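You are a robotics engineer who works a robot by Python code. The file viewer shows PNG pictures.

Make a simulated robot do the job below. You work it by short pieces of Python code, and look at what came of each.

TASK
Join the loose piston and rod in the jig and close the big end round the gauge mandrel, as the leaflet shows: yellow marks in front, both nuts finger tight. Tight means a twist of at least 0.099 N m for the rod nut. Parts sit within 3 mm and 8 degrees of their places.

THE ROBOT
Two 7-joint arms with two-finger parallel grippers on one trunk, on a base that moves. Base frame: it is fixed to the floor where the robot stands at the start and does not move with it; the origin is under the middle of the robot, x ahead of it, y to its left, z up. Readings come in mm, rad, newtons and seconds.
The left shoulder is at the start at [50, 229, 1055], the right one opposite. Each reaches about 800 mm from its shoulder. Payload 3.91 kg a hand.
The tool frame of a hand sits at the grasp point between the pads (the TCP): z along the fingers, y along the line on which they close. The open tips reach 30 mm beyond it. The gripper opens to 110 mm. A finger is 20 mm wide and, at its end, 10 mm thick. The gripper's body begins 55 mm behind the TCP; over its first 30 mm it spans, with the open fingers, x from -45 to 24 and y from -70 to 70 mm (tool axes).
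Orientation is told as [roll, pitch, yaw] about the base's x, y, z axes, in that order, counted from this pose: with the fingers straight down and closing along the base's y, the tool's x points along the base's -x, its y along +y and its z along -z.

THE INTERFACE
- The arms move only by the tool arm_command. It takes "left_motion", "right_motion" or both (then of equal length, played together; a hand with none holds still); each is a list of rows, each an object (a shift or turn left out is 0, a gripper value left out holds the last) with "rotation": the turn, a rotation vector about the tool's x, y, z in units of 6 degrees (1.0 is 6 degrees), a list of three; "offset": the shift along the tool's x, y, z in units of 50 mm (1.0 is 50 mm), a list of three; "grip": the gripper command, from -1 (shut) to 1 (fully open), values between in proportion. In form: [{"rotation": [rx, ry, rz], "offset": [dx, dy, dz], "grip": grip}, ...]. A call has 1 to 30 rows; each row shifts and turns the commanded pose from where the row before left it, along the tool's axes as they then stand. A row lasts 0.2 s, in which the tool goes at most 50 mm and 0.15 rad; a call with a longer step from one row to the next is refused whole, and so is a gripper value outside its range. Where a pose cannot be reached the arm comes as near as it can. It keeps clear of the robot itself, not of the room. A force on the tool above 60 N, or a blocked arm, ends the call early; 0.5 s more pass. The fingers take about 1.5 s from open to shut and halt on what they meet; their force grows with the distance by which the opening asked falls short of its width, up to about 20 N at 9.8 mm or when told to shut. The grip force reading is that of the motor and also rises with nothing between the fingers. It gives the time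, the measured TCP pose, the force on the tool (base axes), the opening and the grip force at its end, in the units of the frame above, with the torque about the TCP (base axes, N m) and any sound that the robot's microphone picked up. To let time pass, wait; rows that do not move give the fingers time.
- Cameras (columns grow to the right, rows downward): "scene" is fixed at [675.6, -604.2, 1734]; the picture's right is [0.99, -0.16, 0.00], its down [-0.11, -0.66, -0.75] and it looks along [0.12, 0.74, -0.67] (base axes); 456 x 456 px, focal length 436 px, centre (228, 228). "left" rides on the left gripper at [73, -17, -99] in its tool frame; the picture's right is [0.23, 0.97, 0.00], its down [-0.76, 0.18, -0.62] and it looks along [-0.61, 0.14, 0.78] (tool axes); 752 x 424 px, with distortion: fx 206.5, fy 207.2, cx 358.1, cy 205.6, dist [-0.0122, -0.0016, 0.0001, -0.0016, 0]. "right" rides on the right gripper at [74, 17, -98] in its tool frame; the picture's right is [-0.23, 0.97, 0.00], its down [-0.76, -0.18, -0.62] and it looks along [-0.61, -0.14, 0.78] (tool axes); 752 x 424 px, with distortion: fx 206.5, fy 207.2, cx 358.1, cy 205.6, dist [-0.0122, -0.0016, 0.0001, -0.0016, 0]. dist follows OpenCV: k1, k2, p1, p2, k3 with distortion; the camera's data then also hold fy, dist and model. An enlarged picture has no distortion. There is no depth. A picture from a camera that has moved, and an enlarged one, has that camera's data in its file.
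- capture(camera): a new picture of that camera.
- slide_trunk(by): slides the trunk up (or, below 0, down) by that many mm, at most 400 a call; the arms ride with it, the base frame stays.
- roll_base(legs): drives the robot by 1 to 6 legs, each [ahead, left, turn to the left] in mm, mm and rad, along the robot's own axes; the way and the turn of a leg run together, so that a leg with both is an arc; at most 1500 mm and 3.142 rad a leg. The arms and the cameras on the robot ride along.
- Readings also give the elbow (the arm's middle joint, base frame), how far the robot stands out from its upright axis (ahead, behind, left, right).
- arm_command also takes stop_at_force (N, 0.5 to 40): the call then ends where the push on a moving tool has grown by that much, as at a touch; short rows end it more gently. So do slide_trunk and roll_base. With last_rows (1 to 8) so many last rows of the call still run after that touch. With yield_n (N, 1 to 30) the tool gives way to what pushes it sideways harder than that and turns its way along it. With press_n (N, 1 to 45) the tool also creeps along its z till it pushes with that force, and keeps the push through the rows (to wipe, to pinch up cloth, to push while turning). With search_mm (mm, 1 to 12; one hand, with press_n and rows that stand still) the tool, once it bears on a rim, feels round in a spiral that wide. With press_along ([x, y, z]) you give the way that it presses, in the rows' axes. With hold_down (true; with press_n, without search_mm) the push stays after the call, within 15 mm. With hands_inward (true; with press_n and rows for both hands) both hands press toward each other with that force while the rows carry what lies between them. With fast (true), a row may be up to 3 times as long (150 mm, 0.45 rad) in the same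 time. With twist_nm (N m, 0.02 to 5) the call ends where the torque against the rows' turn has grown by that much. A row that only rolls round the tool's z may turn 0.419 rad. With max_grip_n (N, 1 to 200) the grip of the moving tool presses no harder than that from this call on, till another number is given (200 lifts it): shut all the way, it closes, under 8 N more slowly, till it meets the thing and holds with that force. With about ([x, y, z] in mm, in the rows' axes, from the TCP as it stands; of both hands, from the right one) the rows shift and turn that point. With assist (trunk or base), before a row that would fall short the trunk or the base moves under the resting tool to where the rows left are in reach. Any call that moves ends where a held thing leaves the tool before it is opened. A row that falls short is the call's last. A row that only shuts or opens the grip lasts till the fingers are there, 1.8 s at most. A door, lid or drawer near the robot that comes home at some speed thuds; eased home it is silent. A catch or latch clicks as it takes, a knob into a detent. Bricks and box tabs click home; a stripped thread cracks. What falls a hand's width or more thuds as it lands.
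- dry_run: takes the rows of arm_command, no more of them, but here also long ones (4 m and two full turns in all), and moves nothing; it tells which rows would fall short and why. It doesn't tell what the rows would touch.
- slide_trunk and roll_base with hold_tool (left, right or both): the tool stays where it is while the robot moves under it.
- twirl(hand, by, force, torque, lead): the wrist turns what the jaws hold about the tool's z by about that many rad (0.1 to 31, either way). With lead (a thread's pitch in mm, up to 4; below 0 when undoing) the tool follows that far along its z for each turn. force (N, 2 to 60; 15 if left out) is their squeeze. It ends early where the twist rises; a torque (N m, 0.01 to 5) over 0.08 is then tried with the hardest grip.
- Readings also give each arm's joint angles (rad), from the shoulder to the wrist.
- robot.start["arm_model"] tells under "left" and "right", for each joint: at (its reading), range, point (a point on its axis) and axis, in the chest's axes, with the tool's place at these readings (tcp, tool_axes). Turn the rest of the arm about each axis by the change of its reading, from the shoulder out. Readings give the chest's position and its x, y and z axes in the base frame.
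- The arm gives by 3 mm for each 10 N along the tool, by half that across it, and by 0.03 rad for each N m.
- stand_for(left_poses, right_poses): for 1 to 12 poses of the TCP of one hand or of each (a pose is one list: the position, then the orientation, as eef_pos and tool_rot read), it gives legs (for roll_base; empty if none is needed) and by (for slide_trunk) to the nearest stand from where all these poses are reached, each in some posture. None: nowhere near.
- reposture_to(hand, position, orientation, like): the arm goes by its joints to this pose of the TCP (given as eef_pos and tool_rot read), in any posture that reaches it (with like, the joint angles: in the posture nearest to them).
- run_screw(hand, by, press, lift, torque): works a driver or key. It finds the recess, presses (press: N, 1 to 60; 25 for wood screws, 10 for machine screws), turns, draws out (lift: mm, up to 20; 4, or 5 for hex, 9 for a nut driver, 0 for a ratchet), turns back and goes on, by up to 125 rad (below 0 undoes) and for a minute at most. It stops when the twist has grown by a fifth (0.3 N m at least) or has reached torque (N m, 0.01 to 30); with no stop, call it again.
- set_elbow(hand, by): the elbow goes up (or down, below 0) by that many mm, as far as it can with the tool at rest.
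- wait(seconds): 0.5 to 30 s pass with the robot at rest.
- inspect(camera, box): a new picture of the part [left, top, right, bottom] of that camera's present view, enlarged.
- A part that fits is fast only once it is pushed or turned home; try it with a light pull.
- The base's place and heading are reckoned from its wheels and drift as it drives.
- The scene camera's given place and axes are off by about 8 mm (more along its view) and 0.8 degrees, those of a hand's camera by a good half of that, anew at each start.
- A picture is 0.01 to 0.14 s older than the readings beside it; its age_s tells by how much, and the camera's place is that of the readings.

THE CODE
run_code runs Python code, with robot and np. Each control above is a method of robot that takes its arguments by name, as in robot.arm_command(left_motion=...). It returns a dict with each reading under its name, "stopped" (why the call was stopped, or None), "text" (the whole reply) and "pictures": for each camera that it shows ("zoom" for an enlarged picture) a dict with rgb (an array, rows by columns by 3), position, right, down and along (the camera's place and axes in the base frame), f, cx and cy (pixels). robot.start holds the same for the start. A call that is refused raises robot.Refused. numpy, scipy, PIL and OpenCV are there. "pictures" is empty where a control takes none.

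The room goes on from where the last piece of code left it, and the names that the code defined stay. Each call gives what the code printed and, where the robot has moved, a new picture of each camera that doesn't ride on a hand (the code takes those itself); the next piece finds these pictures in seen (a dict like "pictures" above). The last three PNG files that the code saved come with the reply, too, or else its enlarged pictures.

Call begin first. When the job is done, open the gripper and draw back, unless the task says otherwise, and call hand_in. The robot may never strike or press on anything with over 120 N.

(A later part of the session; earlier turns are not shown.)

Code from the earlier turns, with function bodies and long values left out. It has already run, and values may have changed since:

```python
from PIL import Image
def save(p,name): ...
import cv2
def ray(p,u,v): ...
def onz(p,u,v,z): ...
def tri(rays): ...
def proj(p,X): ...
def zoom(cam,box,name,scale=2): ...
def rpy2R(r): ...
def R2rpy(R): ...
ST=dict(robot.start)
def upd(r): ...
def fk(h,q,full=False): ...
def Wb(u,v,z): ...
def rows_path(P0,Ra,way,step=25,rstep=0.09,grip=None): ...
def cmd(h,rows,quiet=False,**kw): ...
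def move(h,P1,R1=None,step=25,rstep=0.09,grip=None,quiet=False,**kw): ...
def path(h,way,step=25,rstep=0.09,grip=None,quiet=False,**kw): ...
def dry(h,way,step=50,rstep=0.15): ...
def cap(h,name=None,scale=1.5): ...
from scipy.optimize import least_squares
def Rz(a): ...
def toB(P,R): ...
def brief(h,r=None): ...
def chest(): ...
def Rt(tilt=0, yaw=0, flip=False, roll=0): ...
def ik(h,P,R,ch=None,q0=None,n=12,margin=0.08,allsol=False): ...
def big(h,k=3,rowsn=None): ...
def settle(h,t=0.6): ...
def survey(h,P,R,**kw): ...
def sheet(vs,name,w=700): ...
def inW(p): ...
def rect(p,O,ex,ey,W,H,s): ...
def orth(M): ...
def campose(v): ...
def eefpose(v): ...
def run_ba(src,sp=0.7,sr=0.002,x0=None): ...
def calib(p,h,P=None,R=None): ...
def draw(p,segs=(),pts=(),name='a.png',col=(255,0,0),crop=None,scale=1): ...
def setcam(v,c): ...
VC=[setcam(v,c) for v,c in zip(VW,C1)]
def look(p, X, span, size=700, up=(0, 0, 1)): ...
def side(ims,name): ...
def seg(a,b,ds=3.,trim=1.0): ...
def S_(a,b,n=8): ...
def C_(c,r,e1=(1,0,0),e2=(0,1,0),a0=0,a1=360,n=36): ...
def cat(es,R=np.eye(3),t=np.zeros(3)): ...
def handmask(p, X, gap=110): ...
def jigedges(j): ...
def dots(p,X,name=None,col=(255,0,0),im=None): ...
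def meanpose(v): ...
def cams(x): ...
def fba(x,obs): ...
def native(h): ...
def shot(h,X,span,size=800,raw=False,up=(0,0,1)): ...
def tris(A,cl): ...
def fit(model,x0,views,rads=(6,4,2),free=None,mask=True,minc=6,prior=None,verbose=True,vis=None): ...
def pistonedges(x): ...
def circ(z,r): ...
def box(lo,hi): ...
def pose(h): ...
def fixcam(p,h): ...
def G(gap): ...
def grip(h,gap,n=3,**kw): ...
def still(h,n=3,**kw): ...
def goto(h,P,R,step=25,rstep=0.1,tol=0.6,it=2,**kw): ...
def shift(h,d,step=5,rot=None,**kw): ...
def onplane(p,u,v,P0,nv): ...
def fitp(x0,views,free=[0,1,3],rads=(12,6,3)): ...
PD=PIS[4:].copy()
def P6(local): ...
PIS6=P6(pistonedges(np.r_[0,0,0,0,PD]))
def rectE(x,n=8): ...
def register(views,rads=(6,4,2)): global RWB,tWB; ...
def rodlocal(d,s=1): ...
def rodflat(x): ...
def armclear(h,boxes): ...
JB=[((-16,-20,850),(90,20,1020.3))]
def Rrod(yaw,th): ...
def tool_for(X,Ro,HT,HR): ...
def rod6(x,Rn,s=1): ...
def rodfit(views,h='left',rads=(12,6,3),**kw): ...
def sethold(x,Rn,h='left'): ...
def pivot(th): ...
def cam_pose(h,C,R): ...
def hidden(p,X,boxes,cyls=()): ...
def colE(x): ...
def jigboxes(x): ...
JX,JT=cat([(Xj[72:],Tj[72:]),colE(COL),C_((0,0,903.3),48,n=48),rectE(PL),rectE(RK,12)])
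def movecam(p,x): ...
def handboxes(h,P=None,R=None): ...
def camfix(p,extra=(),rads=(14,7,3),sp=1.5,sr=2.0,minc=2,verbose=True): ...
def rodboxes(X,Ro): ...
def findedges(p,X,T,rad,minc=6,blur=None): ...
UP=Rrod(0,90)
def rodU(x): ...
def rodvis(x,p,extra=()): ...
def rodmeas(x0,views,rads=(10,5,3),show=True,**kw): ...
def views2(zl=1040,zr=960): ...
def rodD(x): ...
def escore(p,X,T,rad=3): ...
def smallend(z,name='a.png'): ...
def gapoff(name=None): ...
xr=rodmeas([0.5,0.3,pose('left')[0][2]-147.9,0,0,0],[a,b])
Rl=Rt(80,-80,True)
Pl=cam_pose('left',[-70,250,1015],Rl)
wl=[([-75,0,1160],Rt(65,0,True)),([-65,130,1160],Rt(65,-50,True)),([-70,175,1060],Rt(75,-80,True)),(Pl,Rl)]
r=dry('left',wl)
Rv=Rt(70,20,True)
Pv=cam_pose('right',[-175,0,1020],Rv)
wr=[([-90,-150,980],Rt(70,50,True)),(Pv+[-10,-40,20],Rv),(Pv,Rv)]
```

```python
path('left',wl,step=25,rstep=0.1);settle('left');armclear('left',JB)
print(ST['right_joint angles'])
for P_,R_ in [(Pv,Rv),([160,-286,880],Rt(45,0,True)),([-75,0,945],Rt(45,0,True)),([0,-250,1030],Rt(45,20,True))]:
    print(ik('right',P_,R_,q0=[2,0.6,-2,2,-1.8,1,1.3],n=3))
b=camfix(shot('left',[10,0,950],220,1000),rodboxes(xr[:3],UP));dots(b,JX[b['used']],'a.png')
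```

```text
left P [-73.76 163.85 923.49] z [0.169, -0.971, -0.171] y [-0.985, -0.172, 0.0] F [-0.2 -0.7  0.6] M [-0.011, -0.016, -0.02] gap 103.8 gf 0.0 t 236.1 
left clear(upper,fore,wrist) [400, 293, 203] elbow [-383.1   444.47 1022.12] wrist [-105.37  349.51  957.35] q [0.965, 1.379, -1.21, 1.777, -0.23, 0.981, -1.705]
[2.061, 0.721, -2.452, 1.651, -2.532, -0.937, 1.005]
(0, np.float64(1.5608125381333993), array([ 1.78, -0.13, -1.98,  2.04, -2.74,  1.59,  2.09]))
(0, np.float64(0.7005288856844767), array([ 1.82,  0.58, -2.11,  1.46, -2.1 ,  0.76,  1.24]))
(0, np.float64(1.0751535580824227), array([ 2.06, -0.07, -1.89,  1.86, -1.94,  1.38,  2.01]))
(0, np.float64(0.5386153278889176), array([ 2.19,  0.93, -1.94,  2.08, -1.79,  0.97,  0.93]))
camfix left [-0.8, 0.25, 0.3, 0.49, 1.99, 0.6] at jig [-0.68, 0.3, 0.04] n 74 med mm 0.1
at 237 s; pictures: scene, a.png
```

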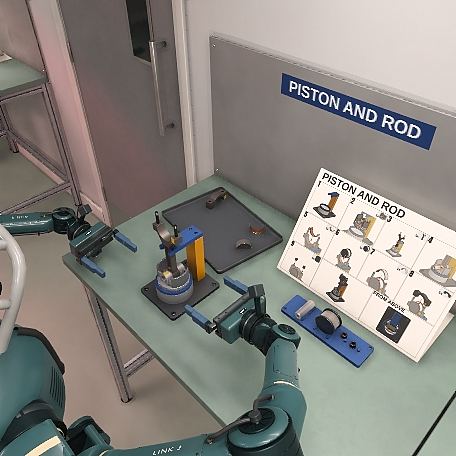

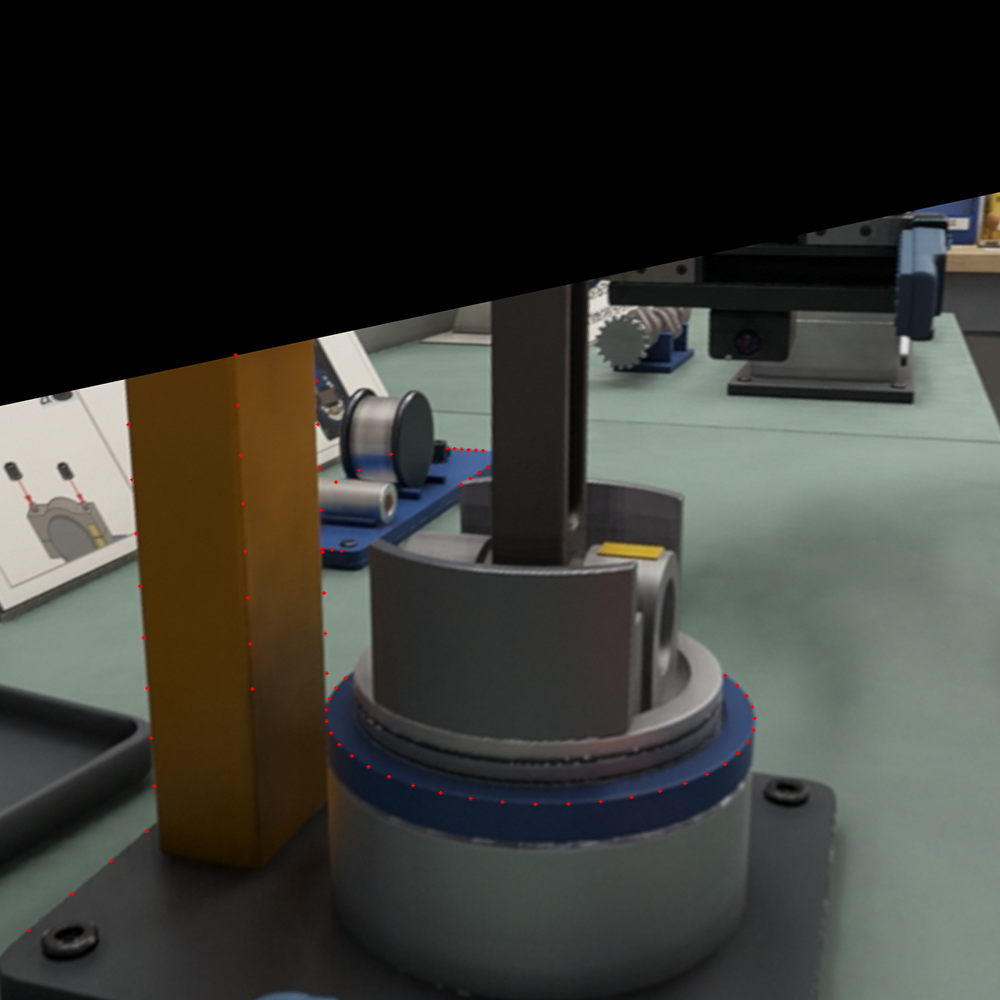

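```python
def simjoint(h,q1,n=8):
    q0=np.array(ST[h+'_joint angles']);cp,cR=chest()
    for s in np.linspace(0,1,n):
        P,R,pts=fk(h,q0+(np.array(q1)-q0)*s,True);print(round(s,2),cR@P+cp,'elbow',cR@pts[3]+cp)
move('right',[-10,-260,1060],Rt(70,60,True),step=25)
s=ik('right',[20,-280,1060],Rt(45,10,True),q0=[2.1,0.8,-2,2,-1.8,1,1.],n=2);print(ST['right_joint angles'],s)
simjoint('right',s[2],6)
```

```text
right P [  -9.87 -247.23 1047.45] z [0.4, 0.862, -0.311] y [0.906, -0.422, -0.006] F [-0.4 -0.2  1. ] M [-0.03, 0.009, 0.02] gap 108.0 gf 0.0 t 238.3 
   | right hand out of reach, approached as far as the arm can: row 6 (row 6: joint 3, 5 at its end (1 is at the shoulder); short by 3.0 mm and 0.017 rad)
[2.492, 0.97, -2.58, 1.915, -2.838, -0.483, 1.511] (0, np.float64(0.22208470991524348), array([ 2.25,  0.9 , -1.93,  1.97, -1.75,  1.09,  0.98]))
0.0 [ -10.38 -246.41 1047.51] elbow [-330.31 -564.54 1190.66]
0.2 [  32.12 -242.9  1082.07] elbow [-321.71 -560.72 1189.52]
0.4 [  59.33 -251.38 1098.93] elbow [-313.31 -556.92 1187.86]
0.6 [  67.74 -263.75 1096.83] elbow [-305.11 -553.18 1185.67]
0.8 [  54.71 -273.91 1080.75] elbow [-297.14 -549.52 1182.95]
1.0 [  19.96 -279.99 1060.  ] elbow [-289.43 -545.96 1179.69]
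at 238 s; pictures: scene
```

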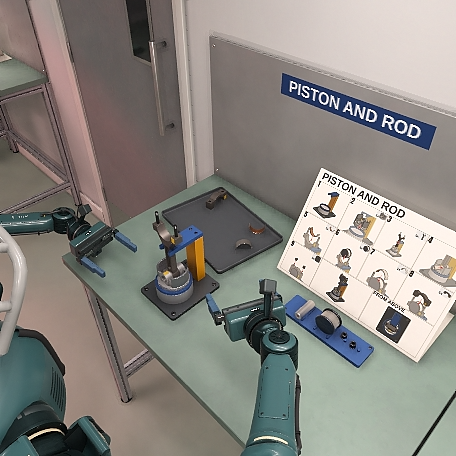

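```python
def repost(h,P,R,like):
    Pb,Rb=toB(P,R)
    r=upd(robot.reposture_to(hand=h,position=[float(x) for x in Pb],orientation=[float(x) for x in R2rpy(Rb)],like=[float(x) for x in like]));brief(h,r);print(ST[h+'_joint angles']);return r
repost('right',[20,-280,1060],Rt(45,10,True),s[2])
Rv=Rt(68,25,True);Pv=cam_pose('right',[-165,-3,1030],Rv);print(Pv)
wr=[([-100,-150,1000],Rt(55,25,True)),(Pv+[-5,-40,25],Rv),(Pv,Rv)]
r2=dry('right',wr)
```

```text
right P [  19.59 -280.83 1059.52] z [0.697, 0.118, -0.707] y [0.169, -0.986, 0.003] F [ 0.4 -0.4 -0.4] M [-0.008, 0.006, 0.03] gap 108.0 gf 0.0 t 241.0 
[2.208, 0.908, -1.878, 1.979, -1.772, 1.119, 0.983]
[-106.     42.74  920.24]
every row is in reach
at 241 s; pictures: scene
```

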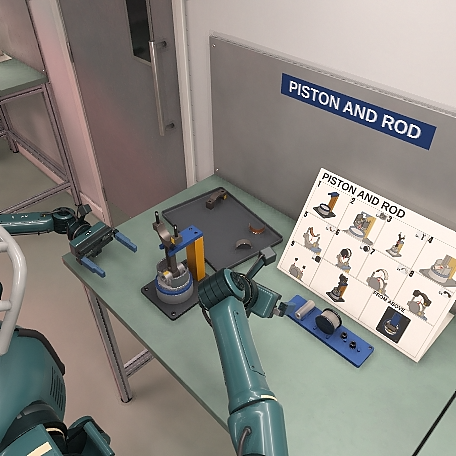

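```python
grip('right',44,quiet=True)
path('right',wr,step=20,rstep=0.08);settle('right',1);armclear('right',JB)
a=camfix(shot('right',[0,0,950],220,1000),rodboxes(xr[:3],UP))
c=movecam(shot('right',[-20,0,935],90,1000),a['dx'])
xp=fit(PIS6,[0.5,0.3,895.3,0,0,0.4],[c],free=[0,1,5],minc=2,rads=(10,6,4))
xr=rodmeas([0.5,0.6,924,0,0,0],[a,c],free=[1,2,3],show=False)
dots(c,rodU(xr)[0][rodvis(xr,c)],'a.png',im=dots(c,PIS6(xp)[0],None,(0,255,0)));Image.fromarray(c['rgb']).save('b.png')
```

```text
right P [-108.16   43.33  922.15] z [0.841, 0.393, -0.373] y [0.422, -0.906, -0.003] F [-0.3 -0.6 -0.8] M [0.014, 0.002, 0.01] gap 44.2 gf 0.0 t 247.6 
right clear(upper,fore,wrist) [253, 185, 127] elbow [-151.05 -281.55 1110.5 ] wrist [-267.7   -30.34  993.49] q [1.777, -0.047, -1.909, 2.073, -2.742, 1.484, 1.972]
camfix right [0.62, -0.09, -0.84, 4.67, 0.39, 0.52] at jig [0.61, 0.14, -0.89] n 49 med mm 0.11
fit [0.27, 0.03, 895.3, 0.0, 0.0, 0.33] n 102 med 1.4
numpy/_core/fromnumeric.py:3860: RuntimeWarning: Mean of empty slice.
  return _methods._mean(a, axis=axis, dtype=dtype,
numpy/_core/_methods.py:144: RuntimeWarning: invalid value encountered in scalar divide
  ret = ret.dtype.type(ret / rcount)
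fit [0.5, -14.03, 15719.28, -168.31, 0.0, 0.0] n 0 med nan
  small [    0.5    -14.03 15719.28] at fork [    0.5  -2992.62 30119.74] big [    0.5     16.   15574.05]
at 249 s; pictures: scene, a.png, b.png
```

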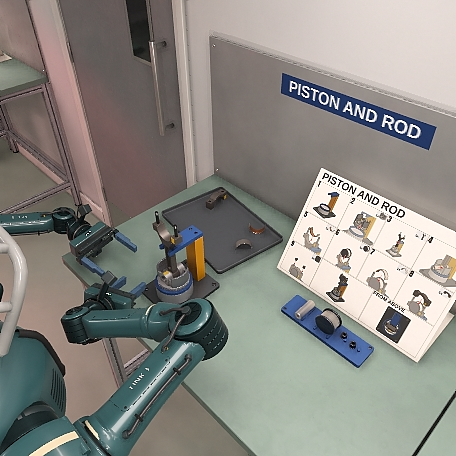

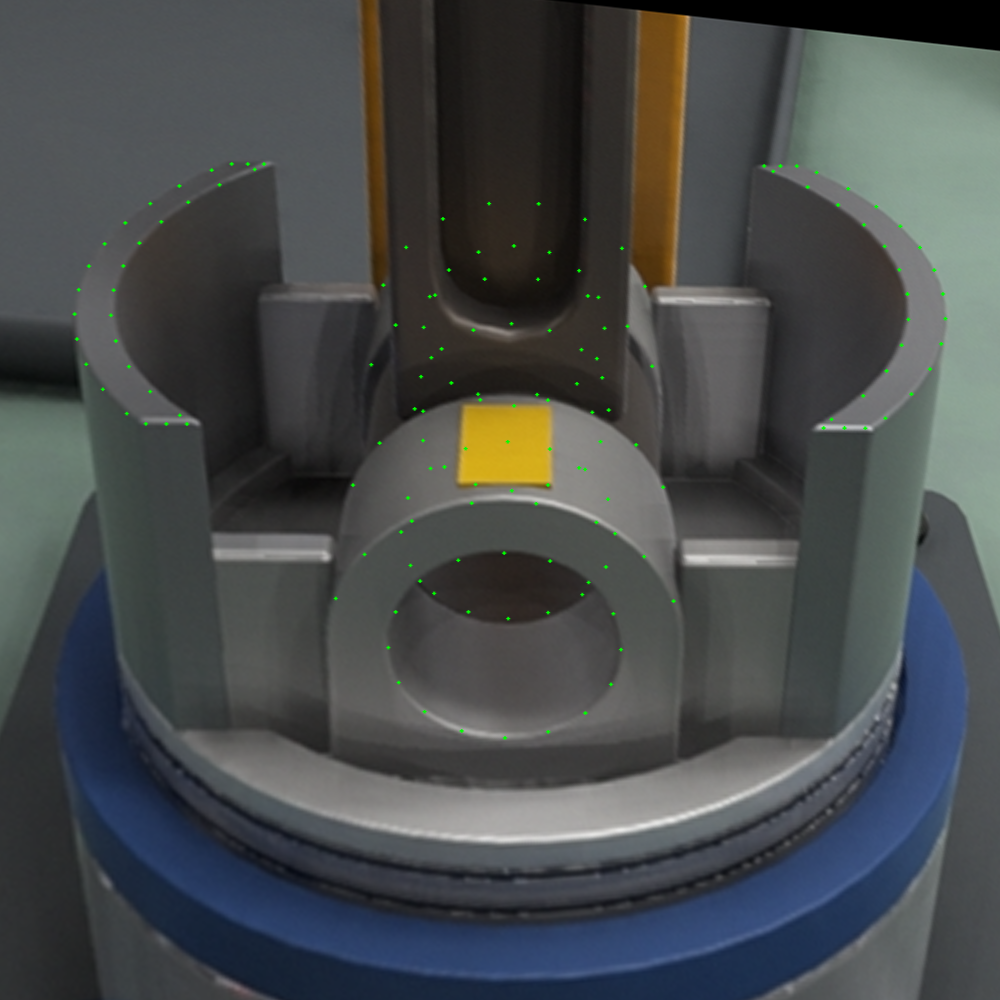

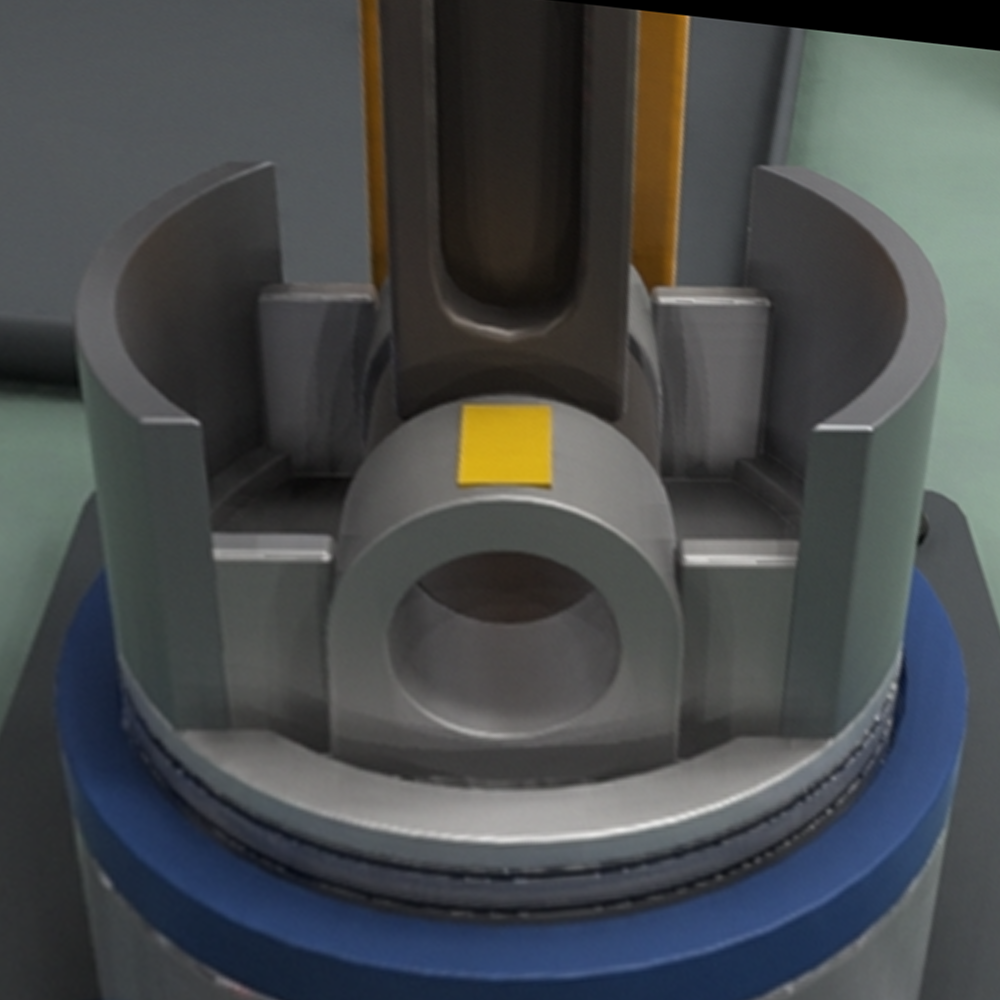

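```python
xr=np.array([0.5,0.1,924,0,0,0]);PISJ=xp.copy()
def fit2(model,x0,views,free,rads=(8,5,3),minc=1.5,verbose=True,prior=None):
    # model(x,p) -> X,T,visible
    x=np.array(x0,float);free=list(free)
    for rad in rads:
        obs=[]
        for p in views:
            X,T,vis=model(x,p);ok,uv,nn=findedges(p,X,T,rad,minc);obs.append((p,ok&vis,uv,nn))
        def f(y):
            z=x.copy();z[free]=y
            r=[((proj(p,model(z,p)[0][ok])-uv[ok])*nn[ok]).sum(1) for p,ok,uv,nn in obs]
            return np.concatenate(r+[(z-np.array(x0))[free]/(np.array(prior)[free] if prior is not None else 10)])
        o=least_squares(f,x[free],loss='cauchy',f_scale=max(0.7,rad/3));x[free]=o.x
    if verbose: print('fit',np.round(x,2).tolist(),'n',len(o.fun)-len(free),'med',round(float(np.median(np.abs(o.fun))),2))
    return x
def cylE(c0,ax,L,r,p,n=20,nl=10,rings=()):
    ax=np.array(ax,float);ax/=np.linalg.norm(ax);c0=np.array(c0,float);o=p['position']-c0;s=o@ax;w=o-s*ax;d=np.linalg.norm(w);e1=w/d;e2=np.cross(ax,e1)
    ca=min(r/d,0.99);sa=np.sqrt(1-ca*ca);es=[];vis=[]
    for sg in (1,-1):
        q=c0+r*(ca*e1+sg*sa*e2);es.append(S_(q,q+ax*L,nl));vis.append(np.ones(nl,bool))
    t=np.radians(np.linspace(0,360,n,endpoint=False))
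    for c,face in ((c0,s<0),(c0+ax*L,s>L)):
        es.append(C_(c,r,e1,e2,n=n));vis.append(np.ones(n,bool) if face else np.cos(t)>ca+0.1)
    for rr in rings:
        es.append(C_(c0,rr,e1,e2,n=n));vis.append(np.full(n,s<0))
    X,T=cat(es);return X,T,np.concatenate(vis)
def axis_(yaw,pitch): y,q=np.radians(yaw),np.radians(pitch);return np.array([np.cos(y)*np.cos(q),np.sin(y)*np.cos(q),np.sin(q)])
def pinM(x,p):
    X,T,v=cylE(x[:3],axis_(x[3],x[4]),x[5],x[6],p)
    return X,T,v
def withhands(model):
    hb=handboxes('left')+handboxes('right')
    def m(x,p):
        X,T,v=model(x,p);return X,T,v&~hidden(p,X,hb)
    return m
def show2(model,x,views,name='a.png',size=800):
    out=[]
    for p in views:
        X,T,v=model(x,p);out.append(cv2.resize(dots(p,X[v]),(size,size),interpolation=cv2.INTER_AREA))
    side(out,name)
Rq=Rt(40,0,True)
tipc=np.array([171,-285.4,870.2]);Pq=tipc-30*Rq[:,2]
wr=[(Pv+[-10,-60,40],Rv),([-90,-170,1000],Rt(50,15,True)),(Pq+[-15,0,70],Rq)]
dry('right',wr+[(Pq,Rq)])
path('right',wr,step=25,rstep=0.1,grip=G(36));goto('right',Pq+[-8,0,32],Rq,it=1)
a=shot('right',[185,-285,869],110,800)
PV=[look(VC[i],[185,-285,869],110,600) for i in (8,17,11,10)]
PIN0=fit2(pinM,[157.1,-285.4,869.4,0,0,56,10],PV,[0,1,2,3,5,6])
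PIN=fit2(withhands(pinM),PIN0,[a],[0,1,3],rads=(14,8,4))
show2(pinM,PIN0,PV[:2],'a.png',600);show2(withhands(pinM),PIN,[a],'b.png')
```

```text
every row is in reach
right P [ 137.3  -286.54  962.93] z [0.646, 0.004, -0.763] y [0.005, -1.0, -0.001] F [-0.  -1.1 -0.6] M [-0.006, -0.008, 0.03] gap 36.4 gf 0.1 t 253.3 
right P [ 143.   -284.85  924.42] z [0.641, -0.004, -0.768] y [-0.004, -1.0, 0.002] F [-0.5 -0.6 -1. ] M [-0.008, 0.006, 0.0] gap 36.4 gf 0.1 t 255.6 
fit [156.39, -284.98, 869.98, -0.14, 0.0, 56.98, 9.92] n 186 med 0.55
fit [155.92, -285.21, 869.98, 0.01, 0.0, 56.98, 9.92] n 37 med 0.99
at 256 s; pictures: scene, a.png, b.png
```

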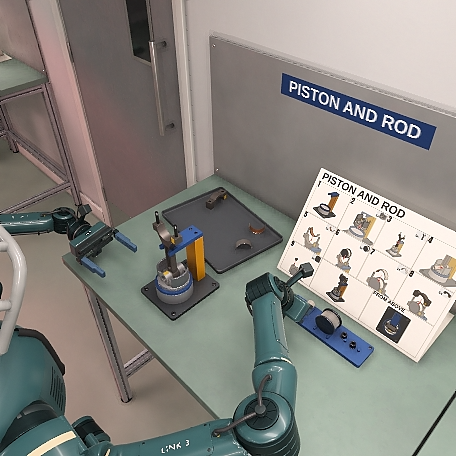

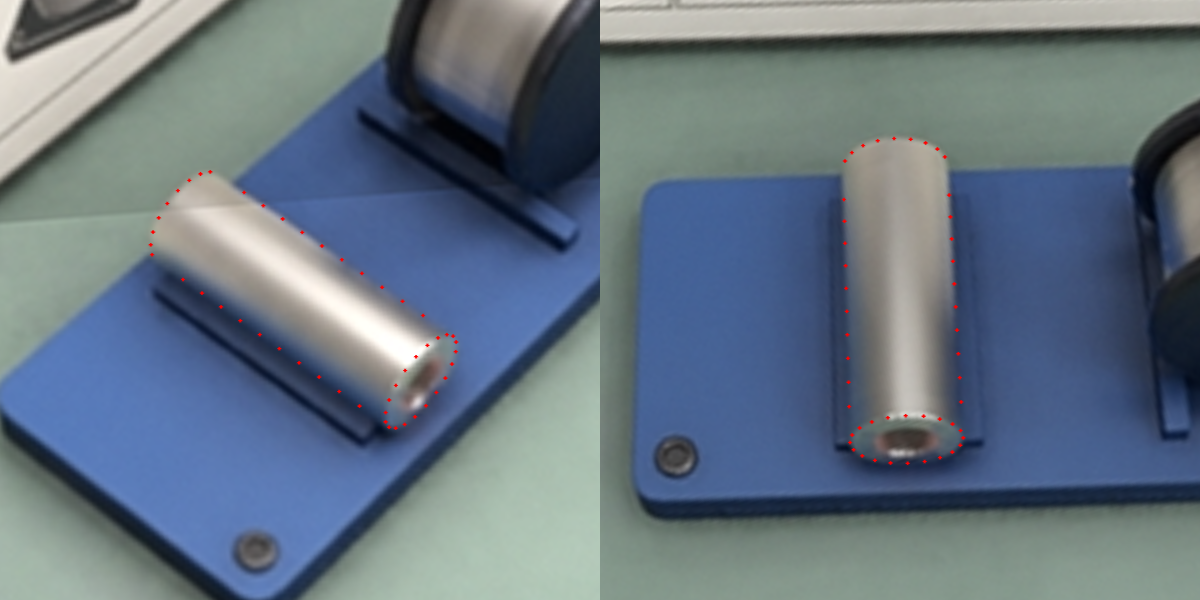

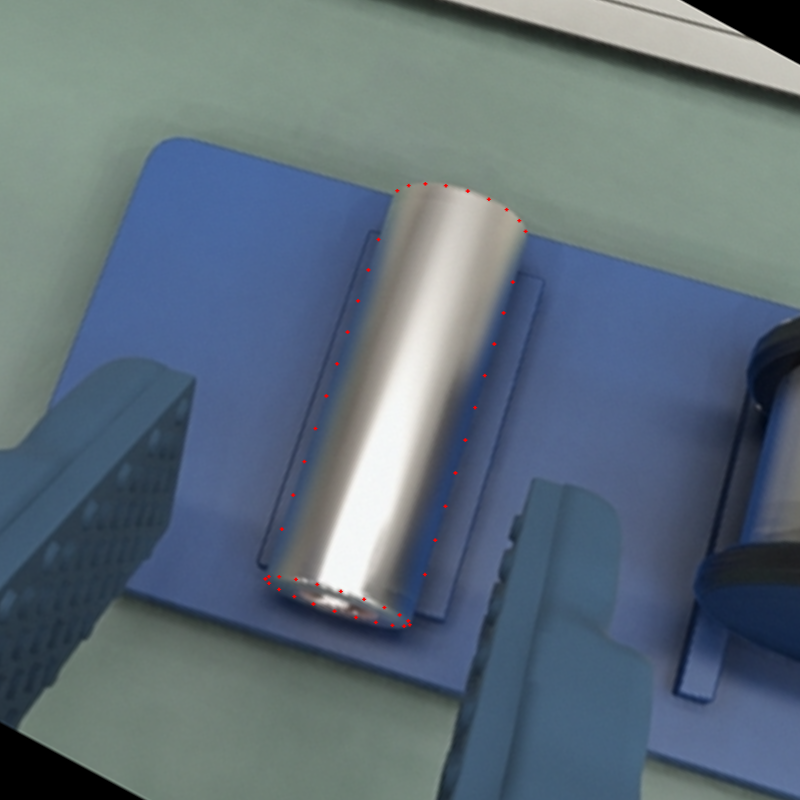

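```python
tipc=np.array([170.2,PIN[1],870.6]);Pq=tipc-30*Rq[:,2]
goto('right',Pq,Rq,step=5,stop_at_force=5,it=1)
grip('right',26,quiet=True);grip('right',None);
shift('right',[0,0,25],step=4);settle('right',1);brief('right')
P,R=pose('right');c0=PIN[:3]+[0,0,25]
a=shot('right',c0+[28,0,0],100,800)
x=fit2(withhands(pinM),np.r_[c0,PIN[3:]],[a],[0,1,2,3,4],rads=(14,8,4),prior=[2,2,2,2,2,1,1]);show2(withhands(pinM),x,[a])
```

```text
right P [ 150.31 -285.45  893.68] z [0.644, 0.005, -0.765] y [0.005, -1.0, -0.002] F [-0.3 -0.  -0.1] M [-0.039, 0.015, 0.03] gap 36.4 gf 0.0 t 259.2 
right P [ 150.37 -285.38  893.74] z [0.645, -0.003, -0.764] y [-0.005, -1.0, -0.001] F [ 0.1  0.1 -0.5] M [-0.014, -0.002, 0.01] gap 19.2 gf 19.4 t 261.6 
right P [ 151.28 -285.28  918.4 ] z [0.643, -0.003, -0.766] y [-0.006, -1.0, -0.001] F [-0.5  0.3  0.1] M [-0.002, 0.014, 0.02] gap 19.2 gf 20.4 t 263.4 
right P [ 151.46 -285.42  918.49] z [0.644, -0.003, -0.765] y [-0.006, -1.0, -0.0] F [-0.8 -0.4 -1. ] M [-0.016, 0.047, -0.01] gap 19.2 gf 19.9 t 264.4 
fit [156.42, -285.77, 894.71, -0.01, 3.41, 56.98, 9.92] n 28 med 0.61
at 264 s; pictures: scene, a.png
```

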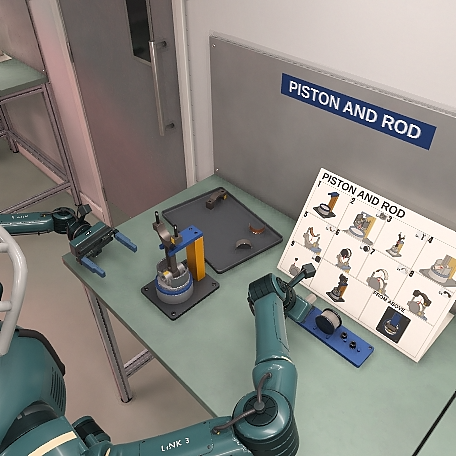

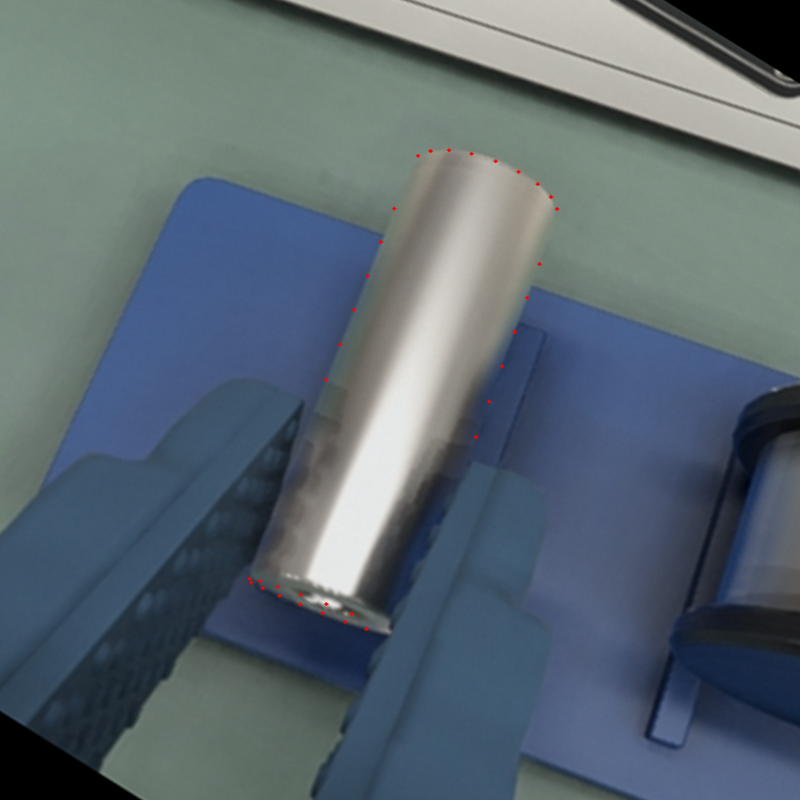

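```python
P,R=pose('right');PH=R.T@(np.array([156.4,-285.5,894.7])-P)
def pin_to(front,Rtool): return np.array(front,float)-Rtool@PH
wr=[([100,-270,965],Rq),([-105,-130,965],Rq),(pin_to([-102,0,925],Rq),Rq)]
dry('right',wr+[(pin_to([-50,0,925],Rq),Rq)])
path('right',wr,step=20);goto('right',pin_to([-99,0,925],Rq),Rq,it=1)
def pinviews():
    a=camfix(shot('right',[0,0,960],230,1000),rodboxes(xr[:3],UP));b=camfix(shot('left',[0,0,940],230,1000),rodboxes(xr[:3],UP))
    c=movecam(shot('right',[-55,0,925],110,900),a['dx']);d=movecam(shot('left',[-55,0,925],110,900),b['dx'])
    return c,d,a,b
c,d,a,b=pinviews()
x=fit2(withhands(pinM),[-99,0,925,0,0,57,9.95],[c,d],[0,1,2,3,4],rads=(20,10,5,3));print('tip',x[:3]+axis_(x[3],x[4])*57)
bore=lambda xp:C_(xp[:3]+[-29.7,-29.7*np.radians(xp[5]),29.77],10.27,(0,1,0),(0,0,1),n=24)[0]
def showpin(x,vs,name='a.png'):
    out=[]
    for p in vs:
        X,T,v=withhands(pinM)(x,p);out.append(dots(p,X[v],im=dots(p,bore(PISJ),None,(0,255,0))))
    side(out,name)
showpin(x,[c,d])
```

```text
every row is in reach
right P [-108.93   -2.48  949.47] z [0.641, 0.003, -0.767] y [0.003, -1.0, -0.001] F [ 0.4  0.1 -0.6] M [0.053, 0.024, 0.03] gap 19.2 gf 20.0 t 269.7 
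right P [-104.29   -0.2   948.68] z [0.644, -0.007, -0.765] y [-0.005, -1.0, 0.005] F [ 0.1  0.  -1.3] M [-0.027, 0.031, -0.02] gap 19.2 gf 19.6 t 271.8 
camfix right [-0.49, 0.72, -1.02, 3.24, 0.18, 0.97] at jig [-0.52, 1.09, -0.99] n 37 med mm 0.15
camfix left [-0.22, 1.35, 0.39, 0.4, 3.25, 0.43] at jig [-0.17, 1.38, 0.06] n 72 med mm 0.08
fit [-98.53, 0.66, 925.08, 0.47, -0.06, 57.0, 9.95] n 47 med 0.28
tip [-41.53   1.12 925.02]
at 272 s; pictures: scene, a.png
```

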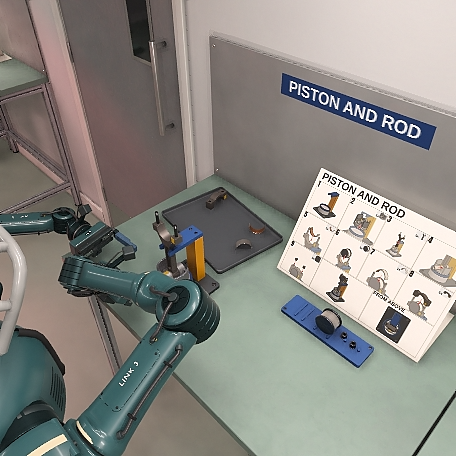

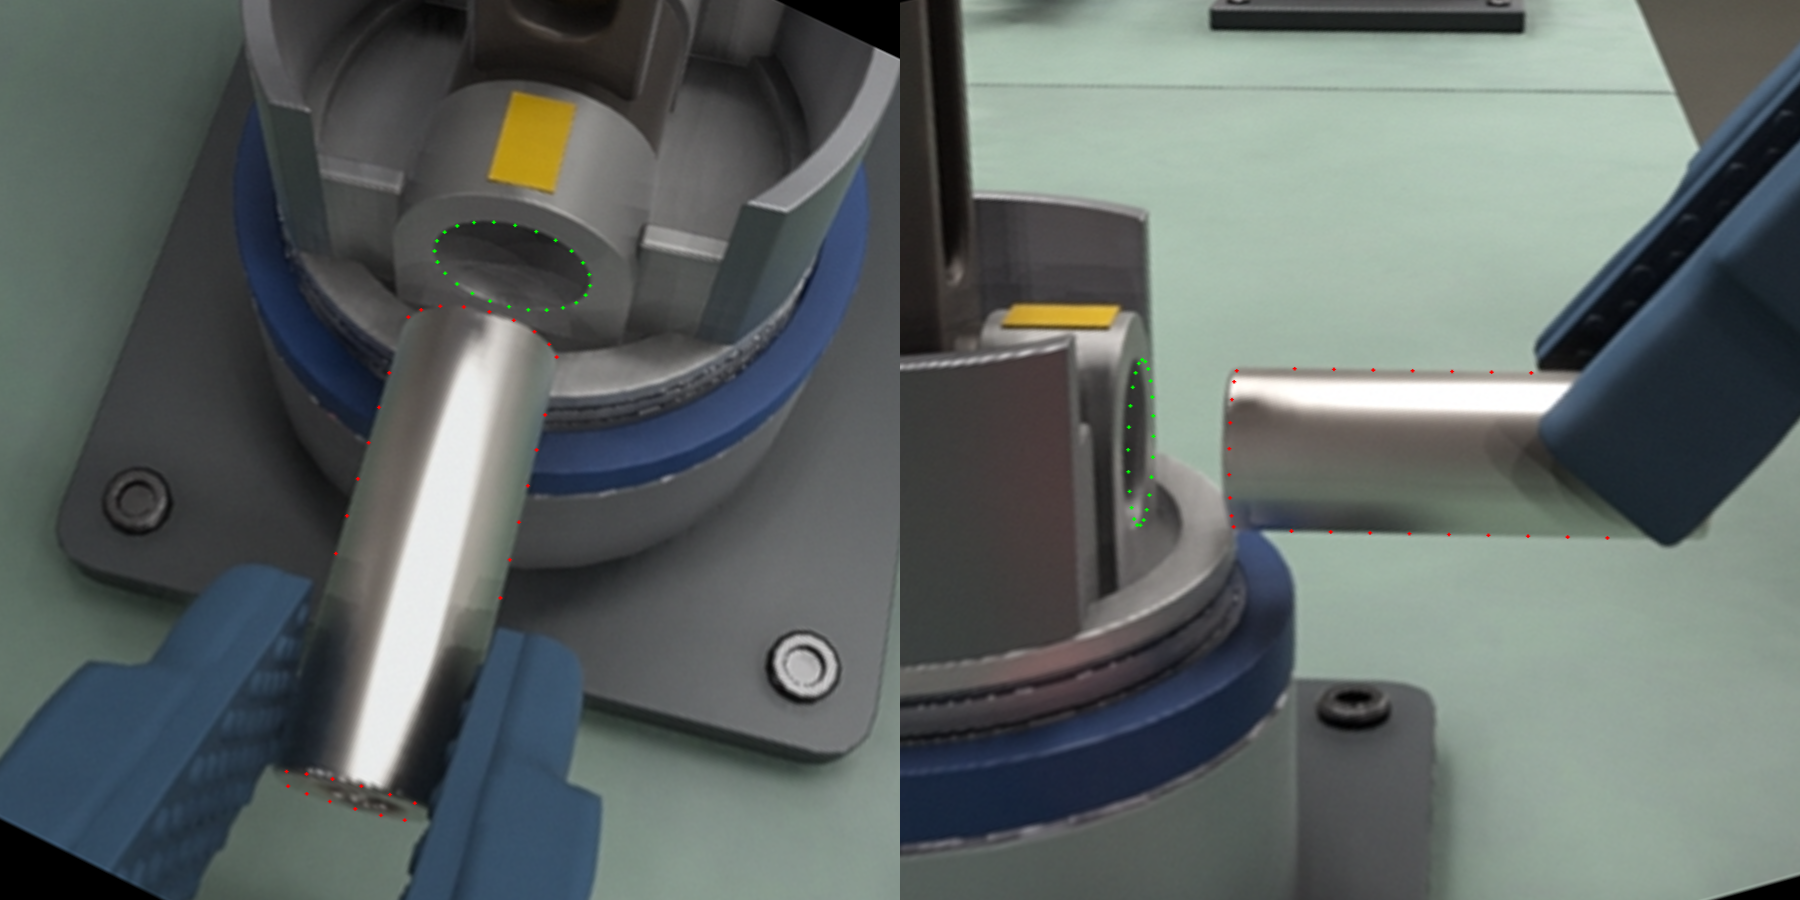

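```python
def boreM(x,p):
    X,T=cat([C_(x[:3],10.27,(0,1,0),(0,0,1),n=28),C_(x[:3],15.5,(0,1,0),(0,0,1),0,180,16)]);return X,T,np.ones(len(X),bool)
def pinmeas(x0,name='a.png'):
    a=camfix(shot('right',[0,0,960],230,1000),rodboxes(xr[:3],UP),verbose=False)
    c=movecam(shot('right',[-55,0,925],110,900),a['dx']);d=movecam(shot('left',[-55,0,925],110,900),b['dx'])
    x=fit2(withhands(pinM),x0,[c,d],[0,1,2,3,4],rads=(16,8,4,3));tip=x[:3]+axis_(x[3],x[4])*x[5]
    def bm(y,p):
        X,T,v=boreM(y,p);return X,T,v&~hidden(p,X,[((0,-8,-8),(x[5],8,8),x[:3],np.eye(3)),((0,-10.5,-4),(x[5],10.5,4),x[:3],np.eye(3)),((0,-4,-10.5),(x[5],4,10.5),x[:3],np.eye(3))])
    y=fit2(bm,[-29.4,-0.1,925.07],[c,d],[0,1,2],rads=(8,5,3),prior=[1,1,1])
    print('tip',tip,'tip-bore',tip-y);showpin(x,[c,d],name);return x,tip-y
shift('right',[9.5,-1.2,0],step=2);still('right',3,quiet=True)
x[5]=57.5
x,e=pinmeas(x+[9.5,-1.2,0,0,0,0,0])
```

```text
right P [-93.06   1.13 949.36] z [0.645, -0.007, -0.764] y [-0.005, -1.0, 0.005] F [0.2 0.3 0.2] M [0.004, 0.058, -0.01] gap 19.2 gf 20.1 t 273.2 
fit [-88.24, 0.88, 925.39, 0.47, -0.22, 57.5, 9.95] n 43 med 0.38
fit [-29.79, -0.2, 924.76] n 30 med 0.84
tip [-30.75   1.36 925.16] tip-bore [-0.96  1.56  0.4 ]
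at 274 s; pictures: scene, a.png
```

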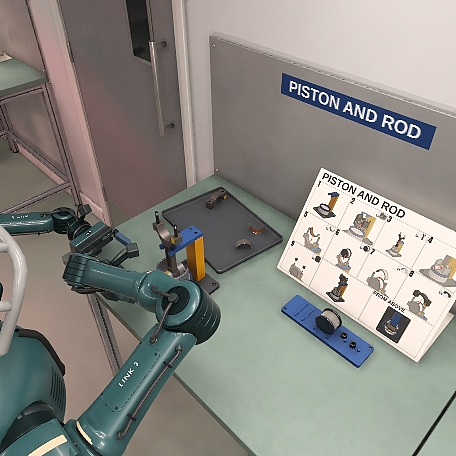

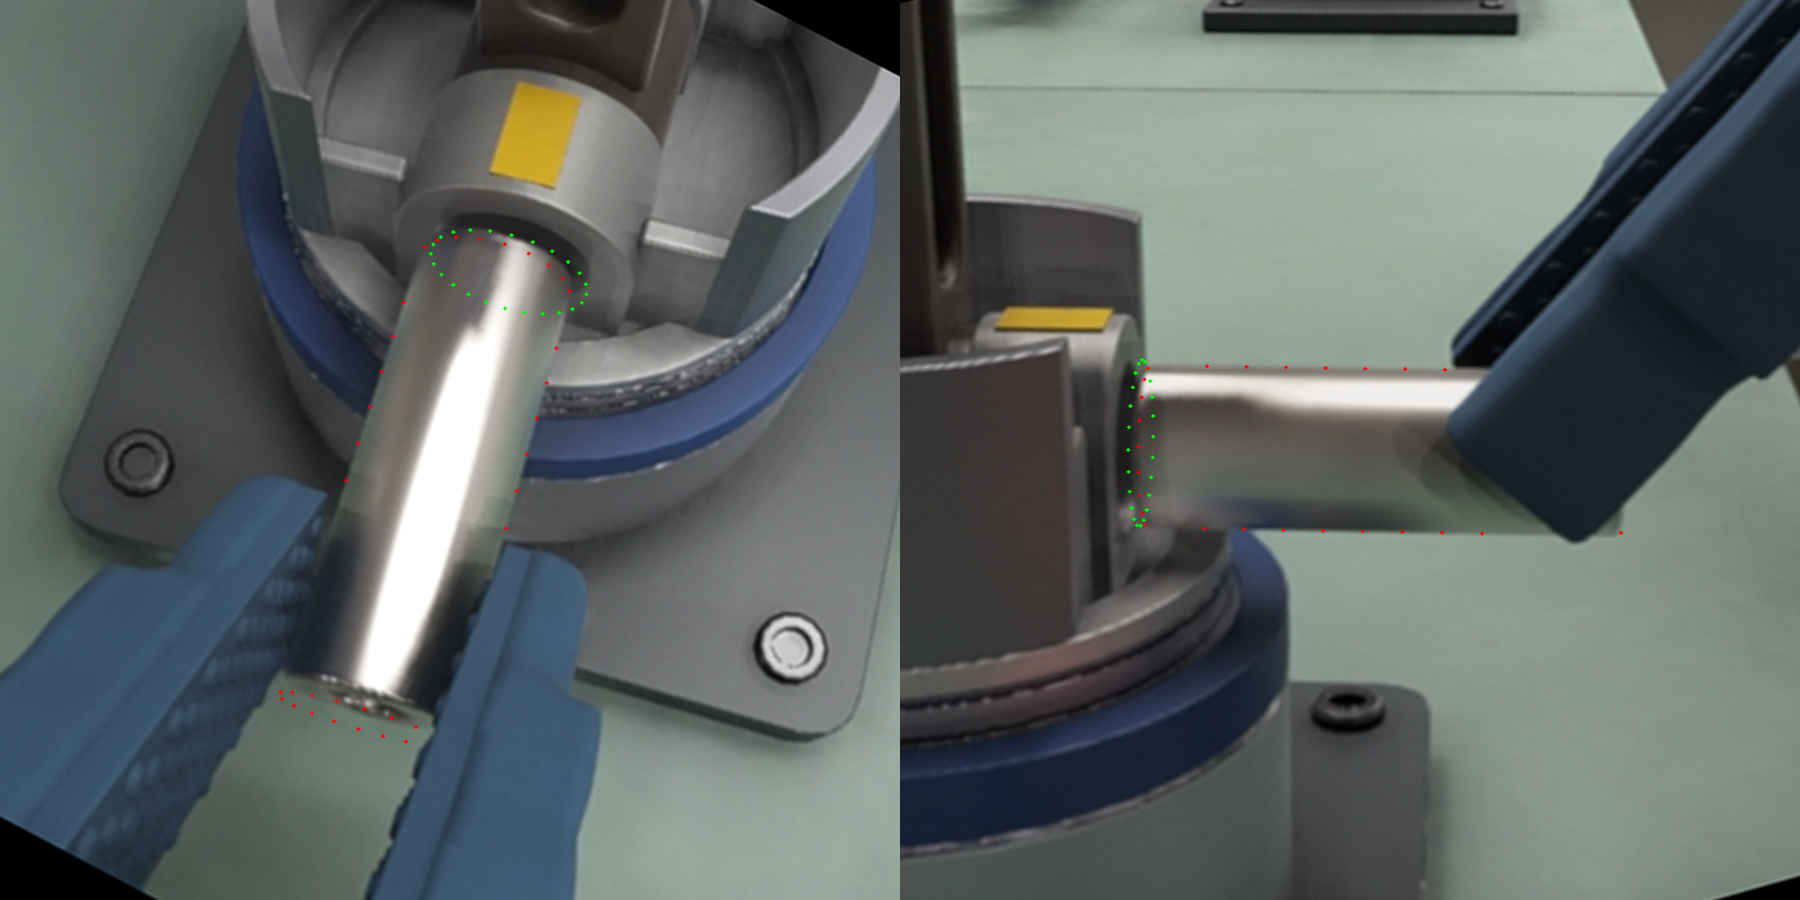

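```python
def pisvis():
    u,v,z,yaw,R,Ri,H,c,zp,rb,ro,bi,bo=np.r_[0,0,0,0,PD]
    a=np.degrees(np.arccos(c/R));ai=np.degrees(np.arccos(c/Ri));es=[]
    for s in (0,180):
        es+=[C_((0,0,H),R,a0=s+a+3,a1=s+180-a-3,n=16),C_((0,0,H),Ri,a0=s+ai+3,a1=s+180-ai-3,n=16)]
    for sy in (1,-1):
        yo,yi=sy*np.sqrt(R*R-c*c),sy*np.sqrt(Ri*Ri-c*c)
        es+=[S_((-c,yo,H),(-c,yi,H),3),S_((-c,yo,19),(-c,yo,H),8),S_((-c,yi,36),(-c,yi,H),4)]
    es+=[C_((-bo,0,zp),15.5,(0,1,0),(0,0,1),0,180,16),C_((-bo,0,zp),rb,(0,1,0),(0,0,1),n=24)]
    return cat(es)
PV6=P6(pisvis())
def anchor(p,X,T,boxes,cyls=(),rads=(20,10,5,3),sp=1.5,sr=1.0,minc=1.5,verbose=True):
    x=np.zeros(6)
    for rad in rads:
        q=movecam(p,x);ok,uv,nn=findedges(q,X,T,rad,minc);ok&=~hidden(q,X,boxes,cyls)
        px=p['f']/np.linalg.norm(X[ok]-p['position'],axis=1)*0.3
        def f(y): return np.r_[((proj(movecam(p,y),X[ok])-uv[ok])*nn[ok]).sum(1)/px,y[:3]/sp,y[3:]/sr]
        o=least_squares(f,x,loss='cauchy',f_scale=max(1,rad/5));x=o.x
    q=movecam(p,x);q['dx']=x;q['used']=ok
    if verbose: print('anchor',p.get('hand'),np.round(x,2).tolist(),'n',ok.sum(),'med mm',round(float(np.median(np.abs(o.fun[:-6])))*0.3,2))
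    return q
def pinboxes(x): return [((0,-8,-8),(x[5],8,8),x[:3],np.eye(3)),((0,-10.8,-5),(x[5],10.8,5),x[:3],np.eye(3)),((0,-5,-10.8),(x[5],5,10.8),x[:3],np.eye(3))]
def pinmeas(x0,name='a.png'):
    X,T=cat([PV6(PISJ),C_((0,0,903.3),48,a0=80,a1=280,n=24)])
    bx=pinboxes(x0)+handboxes('left')+handboxes('right')+rodboxes(xr[:3],UP)
    c,d=[anchor(shot(h,[-40,0,925],130,1000),X,T,bx,[(27,900,941)]) for h in ('right','left')]
    def pm(x,p):
        Xx,Tt,v=withhands(pinM)(x,p);return Xx,Tt,v&(Xx[:,0]<PISJ[0]-30)
    x=fit2(pm,x0,[c,d],[0,1,2,3,4],rads=(16,8,4,3),prior=[2,2,2,0.7,0.7,1,1]);tip=x[:3]+axis_(x[3],x[4])*x[5]
    y=PISJ[:3]+[-29.7,-29.7*np.radians(PISJ[5]),29.77]
    print('tip',tip,'tip-bore',tip-y)
    side([cv2.resize(dots(p,pm(x,p)[0][pm(x,p)[2]],im=dots(p,X[p['used']],None,(0,255,0))),(850,850),interpolation=cv2.INTER_AREA) for p in (c,d)],name);return x,tip-y
x,e=pinmeas(x)
```

```text
anchor right [-1.56, 0.2, 0.3, 0.29, -0.14, -0.41] n 106 med mm 0.1
anchor left [-0.82, 0.09, -0.04, 0.88, 0.22, -0.27] n 80 med mm 0.1
fit [-88.29, 1.1, 923.68, 0.52, 0.51, 57.5, 9.95] n 41 med 0.66
tip [-30.8    1.62 924.19] tip-bore [-1.37  1.76 -0.88]
at 274 s; pictures: a.png
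```

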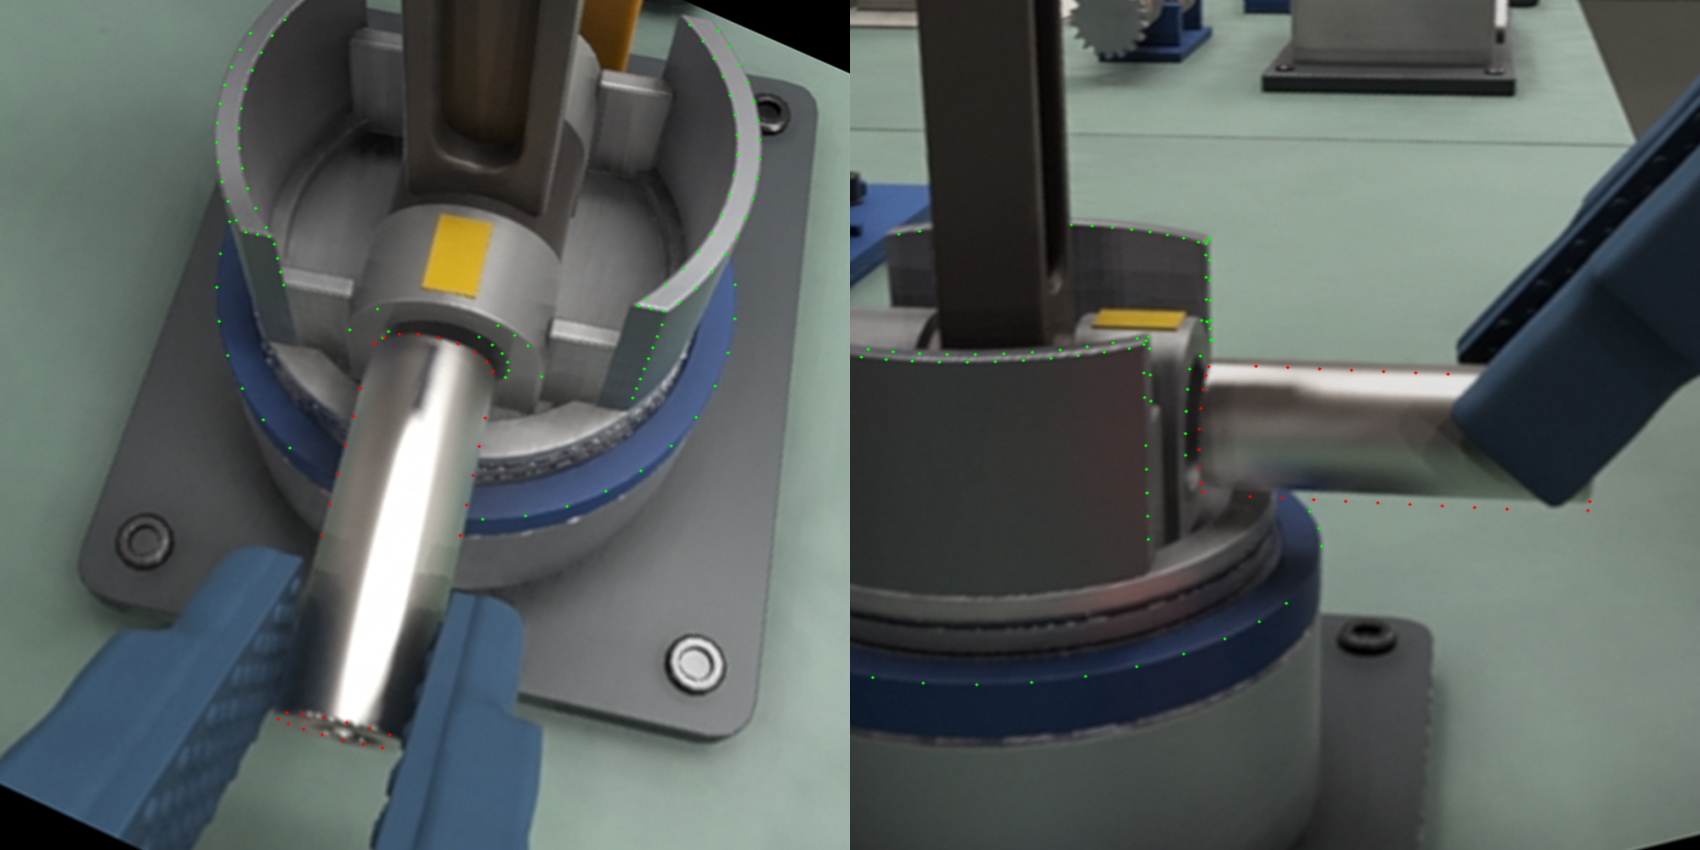

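```python
def pinmeas(x0,name='a.png',rads=(7,4,3)):
    X,T=cat([PV6(PISJ),C_((0,0,903.3),48,a0=80,a1=280,n=24)])
    bx=pinboxes(x0)+handboxes('left')+handboxes('right')+rodboxes(xr[:3],UP)
    c,d=[anchor(shot(h,[-40,0,925],130,1000),X,T,bx,[(27,900,941)],verbose=False) for h in ('right','left')]
    def pm(x,p):
        Xx,Tt,v=withhands(pinM)(x,p);return Xx,Tt,v&(Xx[:,0]<PISJ[0]-30)
    P,R=pose('right')
    x0=np.array(x0);x0[:3]=P+R@PH+c['dx'][:3]
    x=fit2(pm,x0,[c,d],[0,1,2,3,4],rads=rads,prior=[1,1,1,0.5,0.5,1,1]);tip=x[:3]+axis_(x[3],x[4])*x[5]
    y=PISJ[:3]+[-29.7,-29.7*np.radians(PISJ[5]),29.77]
    print('guess',x0[:3],'tip',tip,'tip-bore',tip-y)
    side([cv2.resize(dots(p,pm(x,p)[0][pm(x,p)[2]],im=dots(p,X[p['used']],None,(0,255,0)))[200:800],(850,510),interpolation=cv2.INTER_AREA) for p in (c,d)],name);return x,tip-y
P,R=pose('right');PH=R.T@(np.array([-88.3,1.1,925.3])-P-np.array([-1.56,0.2,0.3]))
shift('right',[0,-1.5,0],step=1);still('right',3,quiet=True)
x[3:5]=[0.45,-0.1]
x,e=pinmeas(x)
```

```text
right P [-93.52  -1.39 948.4 ] z [0.645, -0.006, -0.764] y [-0.005, -1.0, 0.004] F [ 0.2 -0.6 -0.2] M [0.042, 0.007, -0.02] gap 19.2 gf 20.4 t 274.7 
fit [-88.2, -1.37, 924.81, 0.45, 0.13, 57.5, 9.95] n 39 med 0.44
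guess [-88.2   -1.22 924.5 ] tip [-30.71  -0.92 924.94] tip-bore [-1.28 -0.78 -0.13]
at 275 s; pictures: scene, a.png
```

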